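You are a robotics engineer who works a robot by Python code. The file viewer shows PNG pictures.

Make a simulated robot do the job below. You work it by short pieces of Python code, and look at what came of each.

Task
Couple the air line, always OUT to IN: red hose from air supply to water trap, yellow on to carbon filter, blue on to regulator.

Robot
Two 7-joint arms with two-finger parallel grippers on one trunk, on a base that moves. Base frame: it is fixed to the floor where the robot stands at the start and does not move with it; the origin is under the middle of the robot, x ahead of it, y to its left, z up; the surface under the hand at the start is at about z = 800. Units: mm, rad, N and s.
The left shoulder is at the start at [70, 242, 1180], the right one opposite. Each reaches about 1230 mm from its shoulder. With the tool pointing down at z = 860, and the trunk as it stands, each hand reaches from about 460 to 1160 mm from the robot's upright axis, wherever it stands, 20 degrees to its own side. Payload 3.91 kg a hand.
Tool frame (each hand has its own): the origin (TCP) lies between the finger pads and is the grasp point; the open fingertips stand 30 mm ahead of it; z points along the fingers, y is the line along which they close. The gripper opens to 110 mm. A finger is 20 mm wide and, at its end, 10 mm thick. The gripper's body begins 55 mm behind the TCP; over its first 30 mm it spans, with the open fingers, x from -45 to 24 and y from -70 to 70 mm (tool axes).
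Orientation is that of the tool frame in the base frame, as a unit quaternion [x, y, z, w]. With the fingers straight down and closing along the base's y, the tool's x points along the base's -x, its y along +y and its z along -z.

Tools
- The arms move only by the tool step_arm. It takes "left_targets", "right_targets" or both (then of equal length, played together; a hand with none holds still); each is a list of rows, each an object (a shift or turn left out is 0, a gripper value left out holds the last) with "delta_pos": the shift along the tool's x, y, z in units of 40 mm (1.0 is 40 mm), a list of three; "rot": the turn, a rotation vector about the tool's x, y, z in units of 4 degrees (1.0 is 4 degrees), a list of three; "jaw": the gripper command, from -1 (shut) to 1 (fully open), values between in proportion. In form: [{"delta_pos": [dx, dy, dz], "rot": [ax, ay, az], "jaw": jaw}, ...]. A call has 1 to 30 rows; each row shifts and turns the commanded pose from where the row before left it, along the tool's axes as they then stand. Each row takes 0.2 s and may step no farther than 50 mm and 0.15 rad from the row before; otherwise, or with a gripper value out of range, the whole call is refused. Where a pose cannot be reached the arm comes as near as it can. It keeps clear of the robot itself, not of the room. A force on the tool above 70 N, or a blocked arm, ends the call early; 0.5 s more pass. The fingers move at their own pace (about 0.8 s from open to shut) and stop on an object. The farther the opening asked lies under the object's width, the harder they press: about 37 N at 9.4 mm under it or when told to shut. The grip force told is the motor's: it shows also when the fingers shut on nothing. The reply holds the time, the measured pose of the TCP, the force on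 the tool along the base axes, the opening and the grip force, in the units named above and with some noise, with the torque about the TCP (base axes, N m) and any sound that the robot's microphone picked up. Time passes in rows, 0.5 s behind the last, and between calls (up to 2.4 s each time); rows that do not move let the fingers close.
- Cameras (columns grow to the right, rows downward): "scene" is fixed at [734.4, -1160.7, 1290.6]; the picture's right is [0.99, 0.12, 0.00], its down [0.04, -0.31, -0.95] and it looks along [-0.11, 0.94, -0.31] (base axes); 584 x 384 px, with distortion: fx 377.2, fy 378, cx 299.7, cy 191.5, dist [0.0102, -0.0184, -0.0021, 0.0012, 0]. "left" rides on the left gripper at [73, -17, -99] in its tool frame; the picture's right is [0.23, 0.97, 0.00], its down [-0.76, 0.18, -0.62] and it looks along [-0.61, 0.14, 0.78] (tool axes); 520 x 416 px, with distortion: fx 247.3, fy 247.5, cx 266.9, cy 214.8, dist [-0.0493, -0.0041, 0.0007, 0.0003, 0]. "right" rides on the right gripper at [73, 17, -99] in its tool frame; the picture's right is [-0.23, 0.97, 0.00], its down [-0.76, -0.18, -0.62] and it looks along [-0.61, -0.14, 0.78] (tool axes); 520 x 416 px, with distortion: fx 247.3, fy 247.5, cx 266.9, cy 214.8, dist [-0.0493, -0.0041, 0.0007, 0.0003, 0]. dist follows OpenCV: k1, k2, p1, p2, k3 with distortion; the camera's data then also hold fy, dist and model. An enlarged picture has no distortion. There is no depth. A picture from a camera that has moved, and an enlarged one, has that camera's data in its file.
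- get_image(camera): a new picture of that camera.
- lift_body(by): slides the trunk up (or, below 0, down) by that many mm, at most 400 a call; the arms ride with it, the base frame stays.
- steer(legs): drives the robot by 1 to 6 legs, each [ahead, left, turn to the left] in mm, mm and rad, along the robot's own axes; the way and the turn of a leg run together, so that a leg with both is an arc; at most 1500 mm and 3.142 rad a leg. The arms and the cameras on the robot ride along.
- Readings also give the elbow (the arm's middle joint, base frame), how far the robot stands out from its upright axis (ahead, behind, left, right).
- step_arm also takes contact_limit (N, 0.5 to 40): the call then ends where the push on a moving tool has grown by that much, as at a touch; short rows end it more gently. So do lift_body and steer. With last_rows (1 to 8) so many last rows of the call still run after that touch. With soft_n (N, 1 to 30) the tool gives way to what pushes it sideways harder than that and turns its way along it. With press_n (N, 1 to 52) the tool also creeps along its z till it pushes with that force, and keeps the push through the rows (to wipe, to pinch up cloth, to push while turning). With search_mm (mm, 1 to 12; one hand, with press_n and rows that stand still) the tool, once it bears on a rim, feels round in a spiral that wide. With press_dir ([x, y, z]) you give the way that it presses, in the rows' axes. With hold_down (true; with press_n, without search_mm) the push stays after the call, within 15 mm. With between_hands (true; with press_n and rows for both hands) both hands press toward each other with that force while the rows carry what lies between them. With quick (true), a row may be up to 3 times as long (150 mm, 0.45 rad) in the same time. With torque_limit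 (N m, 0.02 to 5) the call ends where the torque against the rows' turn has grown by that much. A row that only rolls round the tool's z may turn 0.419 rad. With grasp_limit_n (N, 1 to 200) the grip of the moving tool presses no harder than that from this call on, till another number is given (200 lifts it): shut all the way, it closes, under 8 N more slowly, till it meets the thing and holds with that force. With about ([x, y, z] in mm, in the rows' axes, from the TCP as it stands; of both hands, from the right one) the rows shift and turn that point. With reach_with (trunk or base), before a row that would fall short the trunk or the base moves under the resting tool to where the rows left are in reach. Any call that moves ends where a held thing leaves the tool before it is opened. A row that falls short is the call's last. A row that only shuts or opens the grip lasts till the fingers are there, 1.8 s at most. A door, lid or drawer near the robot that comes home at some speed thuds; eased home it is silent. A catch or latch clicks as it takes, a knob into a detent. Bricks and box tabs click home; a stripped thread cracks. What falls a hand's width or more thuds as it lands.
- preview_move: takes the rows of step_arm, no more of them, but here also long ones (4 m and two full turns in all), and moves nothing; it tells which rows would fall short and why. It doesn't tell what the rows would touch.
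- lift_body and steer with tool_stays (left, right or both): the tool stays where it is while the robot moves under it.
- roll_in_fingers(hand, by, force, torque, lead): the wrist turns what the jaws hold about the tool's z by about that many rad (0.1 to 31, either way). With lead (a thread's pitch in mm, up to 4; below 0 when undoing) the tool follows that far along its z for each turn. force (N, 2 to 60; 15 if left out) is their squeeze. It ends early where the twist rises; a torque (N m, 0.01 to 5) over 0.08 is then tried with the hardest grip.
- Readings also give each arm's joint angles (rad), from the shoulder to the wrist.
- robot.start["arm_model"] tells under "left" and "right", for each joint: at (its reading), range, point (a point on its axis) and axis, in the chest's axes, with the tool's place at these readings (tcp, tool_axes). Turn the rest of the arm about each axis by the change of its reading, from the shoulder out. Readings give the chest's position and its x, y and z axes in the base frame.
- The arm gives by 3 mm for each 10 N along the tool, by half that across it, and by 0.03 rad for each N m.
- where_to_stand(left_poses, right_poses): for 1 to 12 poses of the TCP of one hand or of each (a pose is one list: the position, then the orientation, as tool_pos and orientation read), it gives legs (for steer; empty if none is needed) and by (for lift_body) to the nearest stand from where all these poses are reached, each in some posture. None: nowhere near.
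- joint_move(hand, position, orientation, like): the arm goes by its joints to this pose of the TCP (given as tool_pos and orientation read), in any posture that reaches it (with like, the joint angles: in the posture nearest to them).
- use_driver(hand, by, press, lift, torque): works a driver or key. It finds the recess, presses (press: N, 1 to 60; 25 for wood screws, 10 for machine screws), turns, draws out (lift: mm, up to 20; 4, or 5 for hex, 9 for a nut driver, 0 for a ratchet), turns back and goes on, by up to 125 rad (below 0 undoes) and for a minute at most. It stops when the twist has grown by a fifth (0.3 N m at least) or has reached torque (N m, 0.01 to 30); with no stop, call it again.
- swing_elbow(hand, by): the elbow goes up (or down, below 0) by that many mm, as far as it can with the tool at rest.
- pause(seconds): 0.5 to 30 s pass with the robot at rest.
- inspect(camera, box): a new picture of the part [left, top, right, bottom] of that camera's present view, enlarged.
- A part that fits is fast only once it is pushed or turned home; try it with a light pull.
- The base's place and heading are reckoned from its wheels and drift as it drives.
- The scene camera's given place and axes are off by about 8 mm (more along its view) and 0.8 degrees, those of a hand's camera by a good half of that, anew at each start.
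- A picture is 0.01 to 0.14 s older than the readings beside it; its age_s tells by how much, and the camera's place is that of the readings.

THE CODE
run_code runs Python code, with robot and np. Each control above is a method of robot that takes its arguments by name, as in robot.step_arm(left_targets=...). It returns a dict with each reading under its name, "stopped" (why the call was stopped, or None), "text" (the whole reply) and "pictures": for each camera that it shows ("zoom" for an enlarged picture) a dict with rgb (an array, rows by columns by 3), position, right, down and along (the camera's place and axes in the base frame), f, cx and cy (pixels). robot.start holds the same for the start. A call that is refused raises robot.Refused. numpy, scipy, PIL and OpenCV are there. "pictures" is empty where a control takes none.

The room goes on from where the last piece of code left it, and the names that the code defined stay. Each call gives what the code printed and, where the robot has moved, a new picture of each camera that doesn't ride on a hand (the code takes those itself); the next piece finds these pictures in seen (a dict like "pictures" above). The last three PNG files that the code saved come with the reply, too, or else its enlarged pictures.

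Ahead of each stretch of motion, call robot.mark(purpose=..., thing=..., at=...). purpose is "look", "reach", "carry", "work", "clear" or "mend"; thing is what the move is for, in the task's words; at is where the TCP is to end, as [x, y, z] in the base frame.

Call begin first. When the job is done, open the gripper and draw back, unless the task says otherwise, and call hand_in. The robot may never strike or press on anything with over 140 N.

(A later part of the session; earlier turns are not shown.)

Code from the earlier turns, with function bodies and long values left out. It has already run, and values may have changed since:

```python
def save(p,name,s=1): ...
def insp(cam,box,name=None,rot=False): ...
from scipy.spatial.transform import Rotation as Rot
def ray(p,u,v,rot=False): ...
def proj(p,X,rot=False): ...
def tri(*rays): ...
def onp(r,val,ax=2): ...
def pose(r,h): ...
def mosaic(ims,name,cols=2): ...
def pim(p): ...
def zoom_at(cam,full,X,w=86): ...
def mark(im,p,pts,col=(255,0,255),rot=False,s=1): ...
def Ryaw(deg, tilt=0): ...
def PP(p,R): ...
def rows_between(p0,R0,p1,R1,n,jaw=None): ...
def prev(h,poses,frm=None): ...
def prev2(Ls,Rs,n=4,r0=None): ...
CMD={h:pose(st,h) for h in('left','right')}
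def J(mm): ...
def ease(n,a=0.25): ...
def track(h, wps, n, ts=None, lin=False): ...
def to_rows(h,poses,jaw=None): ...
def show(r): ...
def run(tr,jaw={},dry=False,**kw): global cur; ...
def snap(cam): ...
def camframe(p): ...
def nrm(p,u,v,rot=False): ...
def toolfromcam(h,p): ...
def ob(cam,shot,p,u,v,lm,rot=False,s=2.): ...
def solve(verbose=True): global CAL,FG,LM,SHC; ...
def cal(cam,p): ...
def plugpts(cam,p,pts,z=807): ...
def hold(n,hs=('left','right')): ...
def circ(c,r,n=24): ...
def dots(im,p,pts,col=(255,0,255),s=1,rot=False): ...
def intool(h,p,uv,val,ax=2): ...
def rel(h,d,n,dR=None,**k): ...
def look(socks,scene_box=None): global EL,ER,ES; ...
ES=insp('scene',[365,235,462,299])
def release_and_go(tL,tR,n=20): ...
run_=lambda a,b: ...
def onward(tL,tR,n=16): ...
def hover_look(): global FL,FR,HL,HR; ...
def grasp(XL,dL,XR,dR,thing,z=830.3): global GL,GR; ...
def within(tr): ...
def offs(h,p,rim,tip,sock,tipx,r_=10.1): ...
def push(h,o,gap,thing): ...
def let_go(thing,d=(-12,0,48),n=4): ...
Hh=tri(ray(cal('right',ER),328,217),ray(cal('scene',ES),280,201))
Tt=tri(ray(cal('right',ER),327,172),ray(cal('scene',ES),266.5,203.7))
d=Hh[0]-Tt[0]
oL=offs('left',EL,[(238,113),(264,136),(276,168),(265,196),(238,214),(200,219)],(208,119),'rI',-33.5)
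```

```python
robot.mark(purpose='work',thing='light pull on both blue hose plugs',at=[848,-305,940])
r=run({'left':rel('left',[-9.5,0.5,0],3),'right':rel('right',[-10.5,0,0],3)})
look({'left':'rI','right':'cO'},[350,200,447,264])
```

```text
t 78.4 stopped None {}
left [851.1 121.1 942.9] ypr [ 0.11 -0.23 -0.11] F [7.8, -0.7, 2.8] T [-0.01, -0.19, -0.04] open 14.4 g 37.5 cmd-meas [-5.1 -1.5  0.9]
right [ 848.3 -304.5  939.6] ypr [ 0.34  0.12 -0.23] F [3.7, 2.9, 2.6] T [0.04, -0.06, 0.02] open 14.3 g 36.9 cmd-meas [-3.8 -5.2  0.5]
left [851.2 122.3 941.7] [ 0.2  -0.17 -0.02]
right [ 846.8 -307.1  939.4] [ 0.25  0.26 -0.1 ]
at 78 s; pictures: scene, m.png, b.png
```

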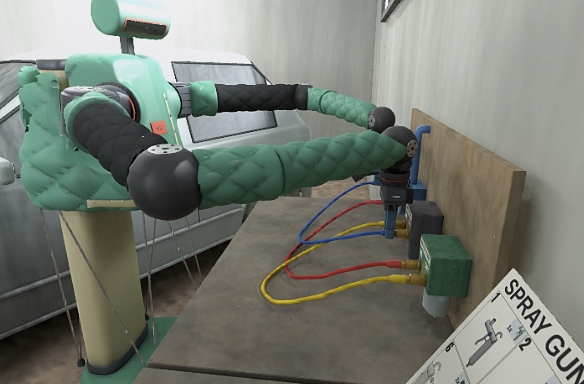

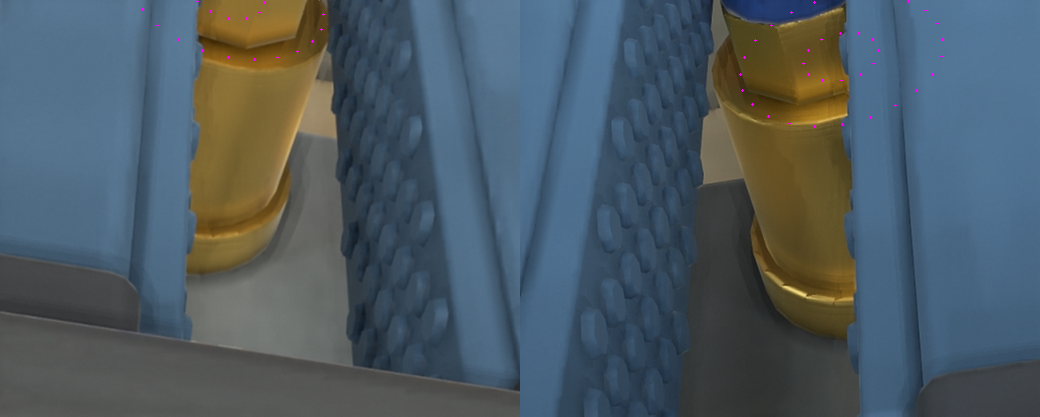

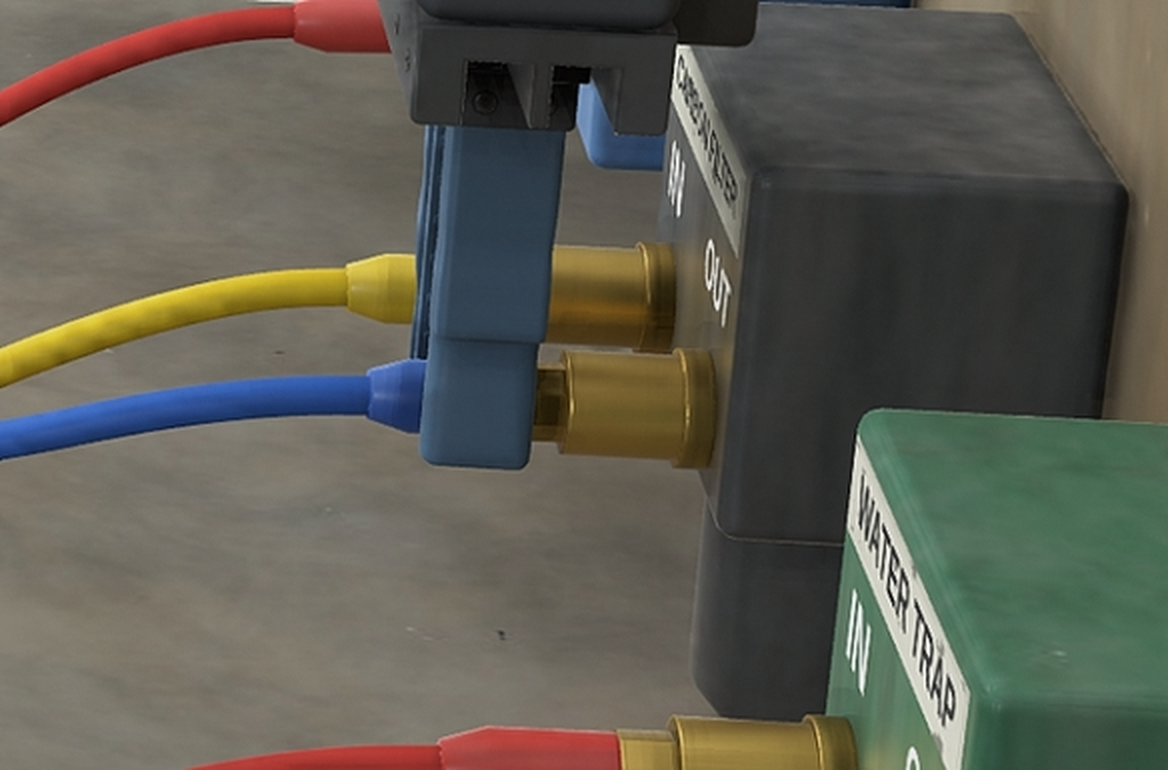

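```python
tr={}
for h in('left','right'):
    p,R=CMD[h];q=p+[2,0,0]
    tr[h]=[(q,R),(q,R)]+track(h,[(q+[-12,0,50],R),(q+[-170,0,190],R)],10,ts=[0,.22,1])
jw=[J(x) for x in [40]*7+[60,80,100,110,110]]
robot.mark(purpose='clear',thing='let go of the blue hose plugs and draw back',at=tr['left'][-1][0].tolist())
r=run(tr,{'left':jw,'right':jw})
a=insp('scene',[355,160,455,226]);b=insp('scene',[360,200,457,264]);c=insp('scene',[375,240,472,304]);d=insp('scene',[240,160,480,318])
mosaic([pim(x) for x in(a,b,c,d)],'m.png')
mosaic([pim(snap('left')).rotate(180),pim(snap('right')).rotate(180)],'m2.png')
```

```text
t 81.3 stopped None {}
left [ 679.1  120.4 1132.8] ypr [0.23 0.11 0.11] F [-0.2, 0.1, -0.4] T [0.02, 0.0, 0.04] open 109.9 g 0.0 cmd-meas [-1.1 -0.8  1. ]
right [ 678.  -307.8 1131.3] ypr [ 0.34 -0.11 -0.11] F [-0.1, -0.4, -0.2] T [-0.03, 0.01, -0.02] open 109.7 g 0.0 cmd-meas [-1.5 -1.9 -1.2]
at 81 s; pictures: scene, m.png, m2.png
```

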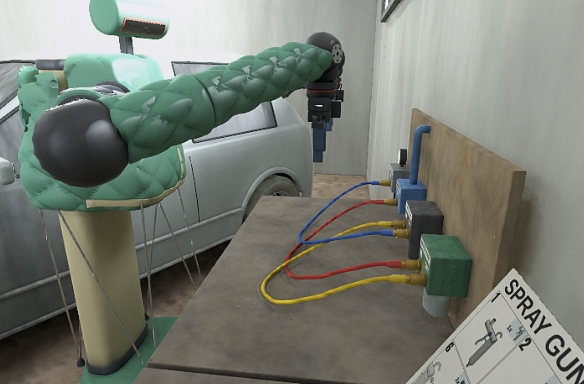

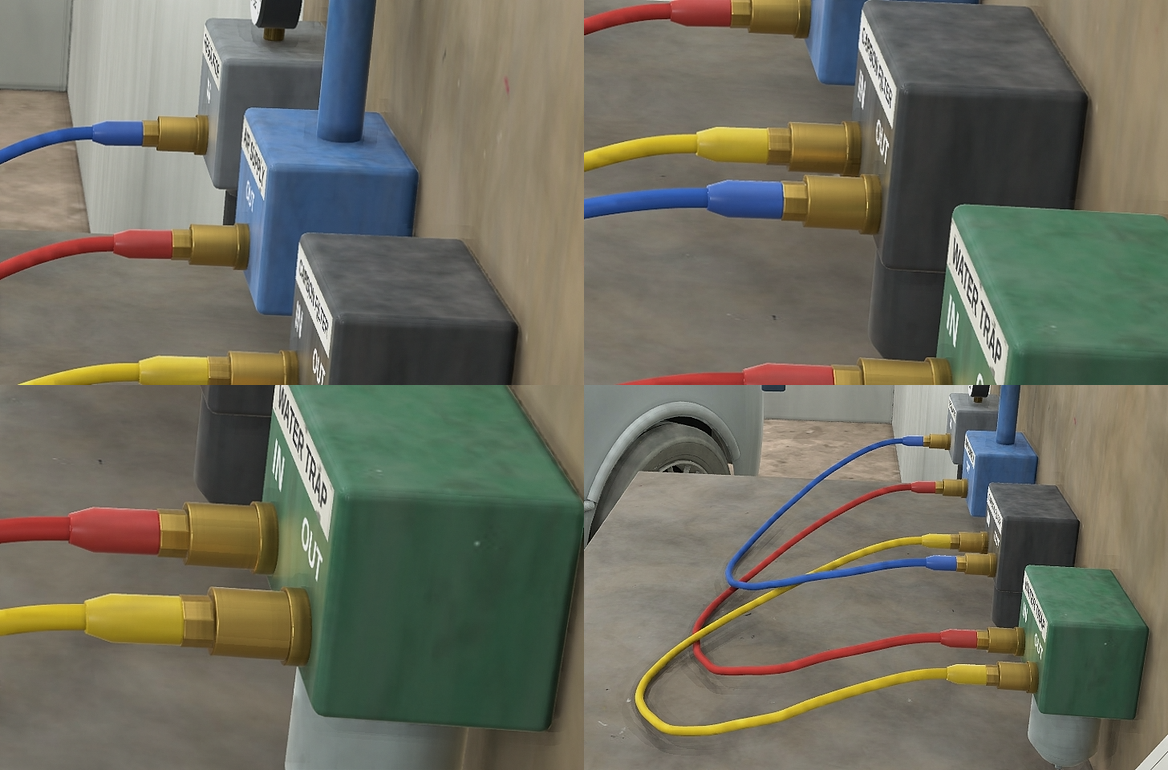

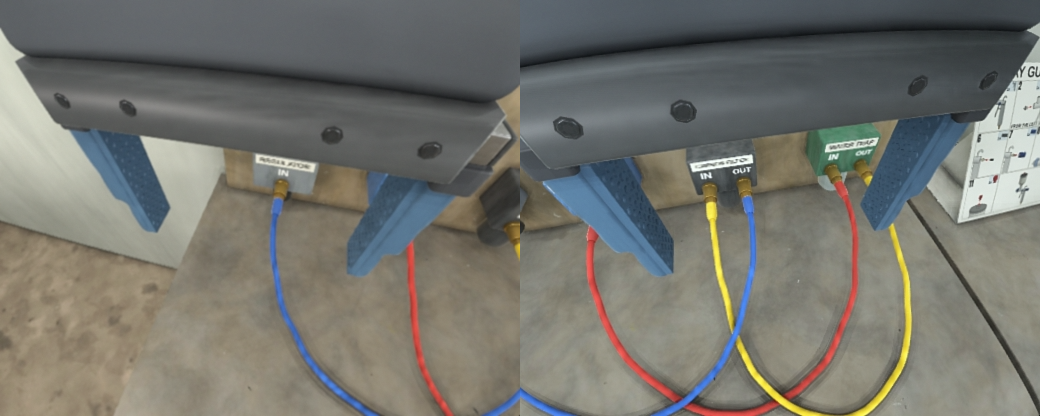

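Request:
hand_in()

```text
Handed in.
```

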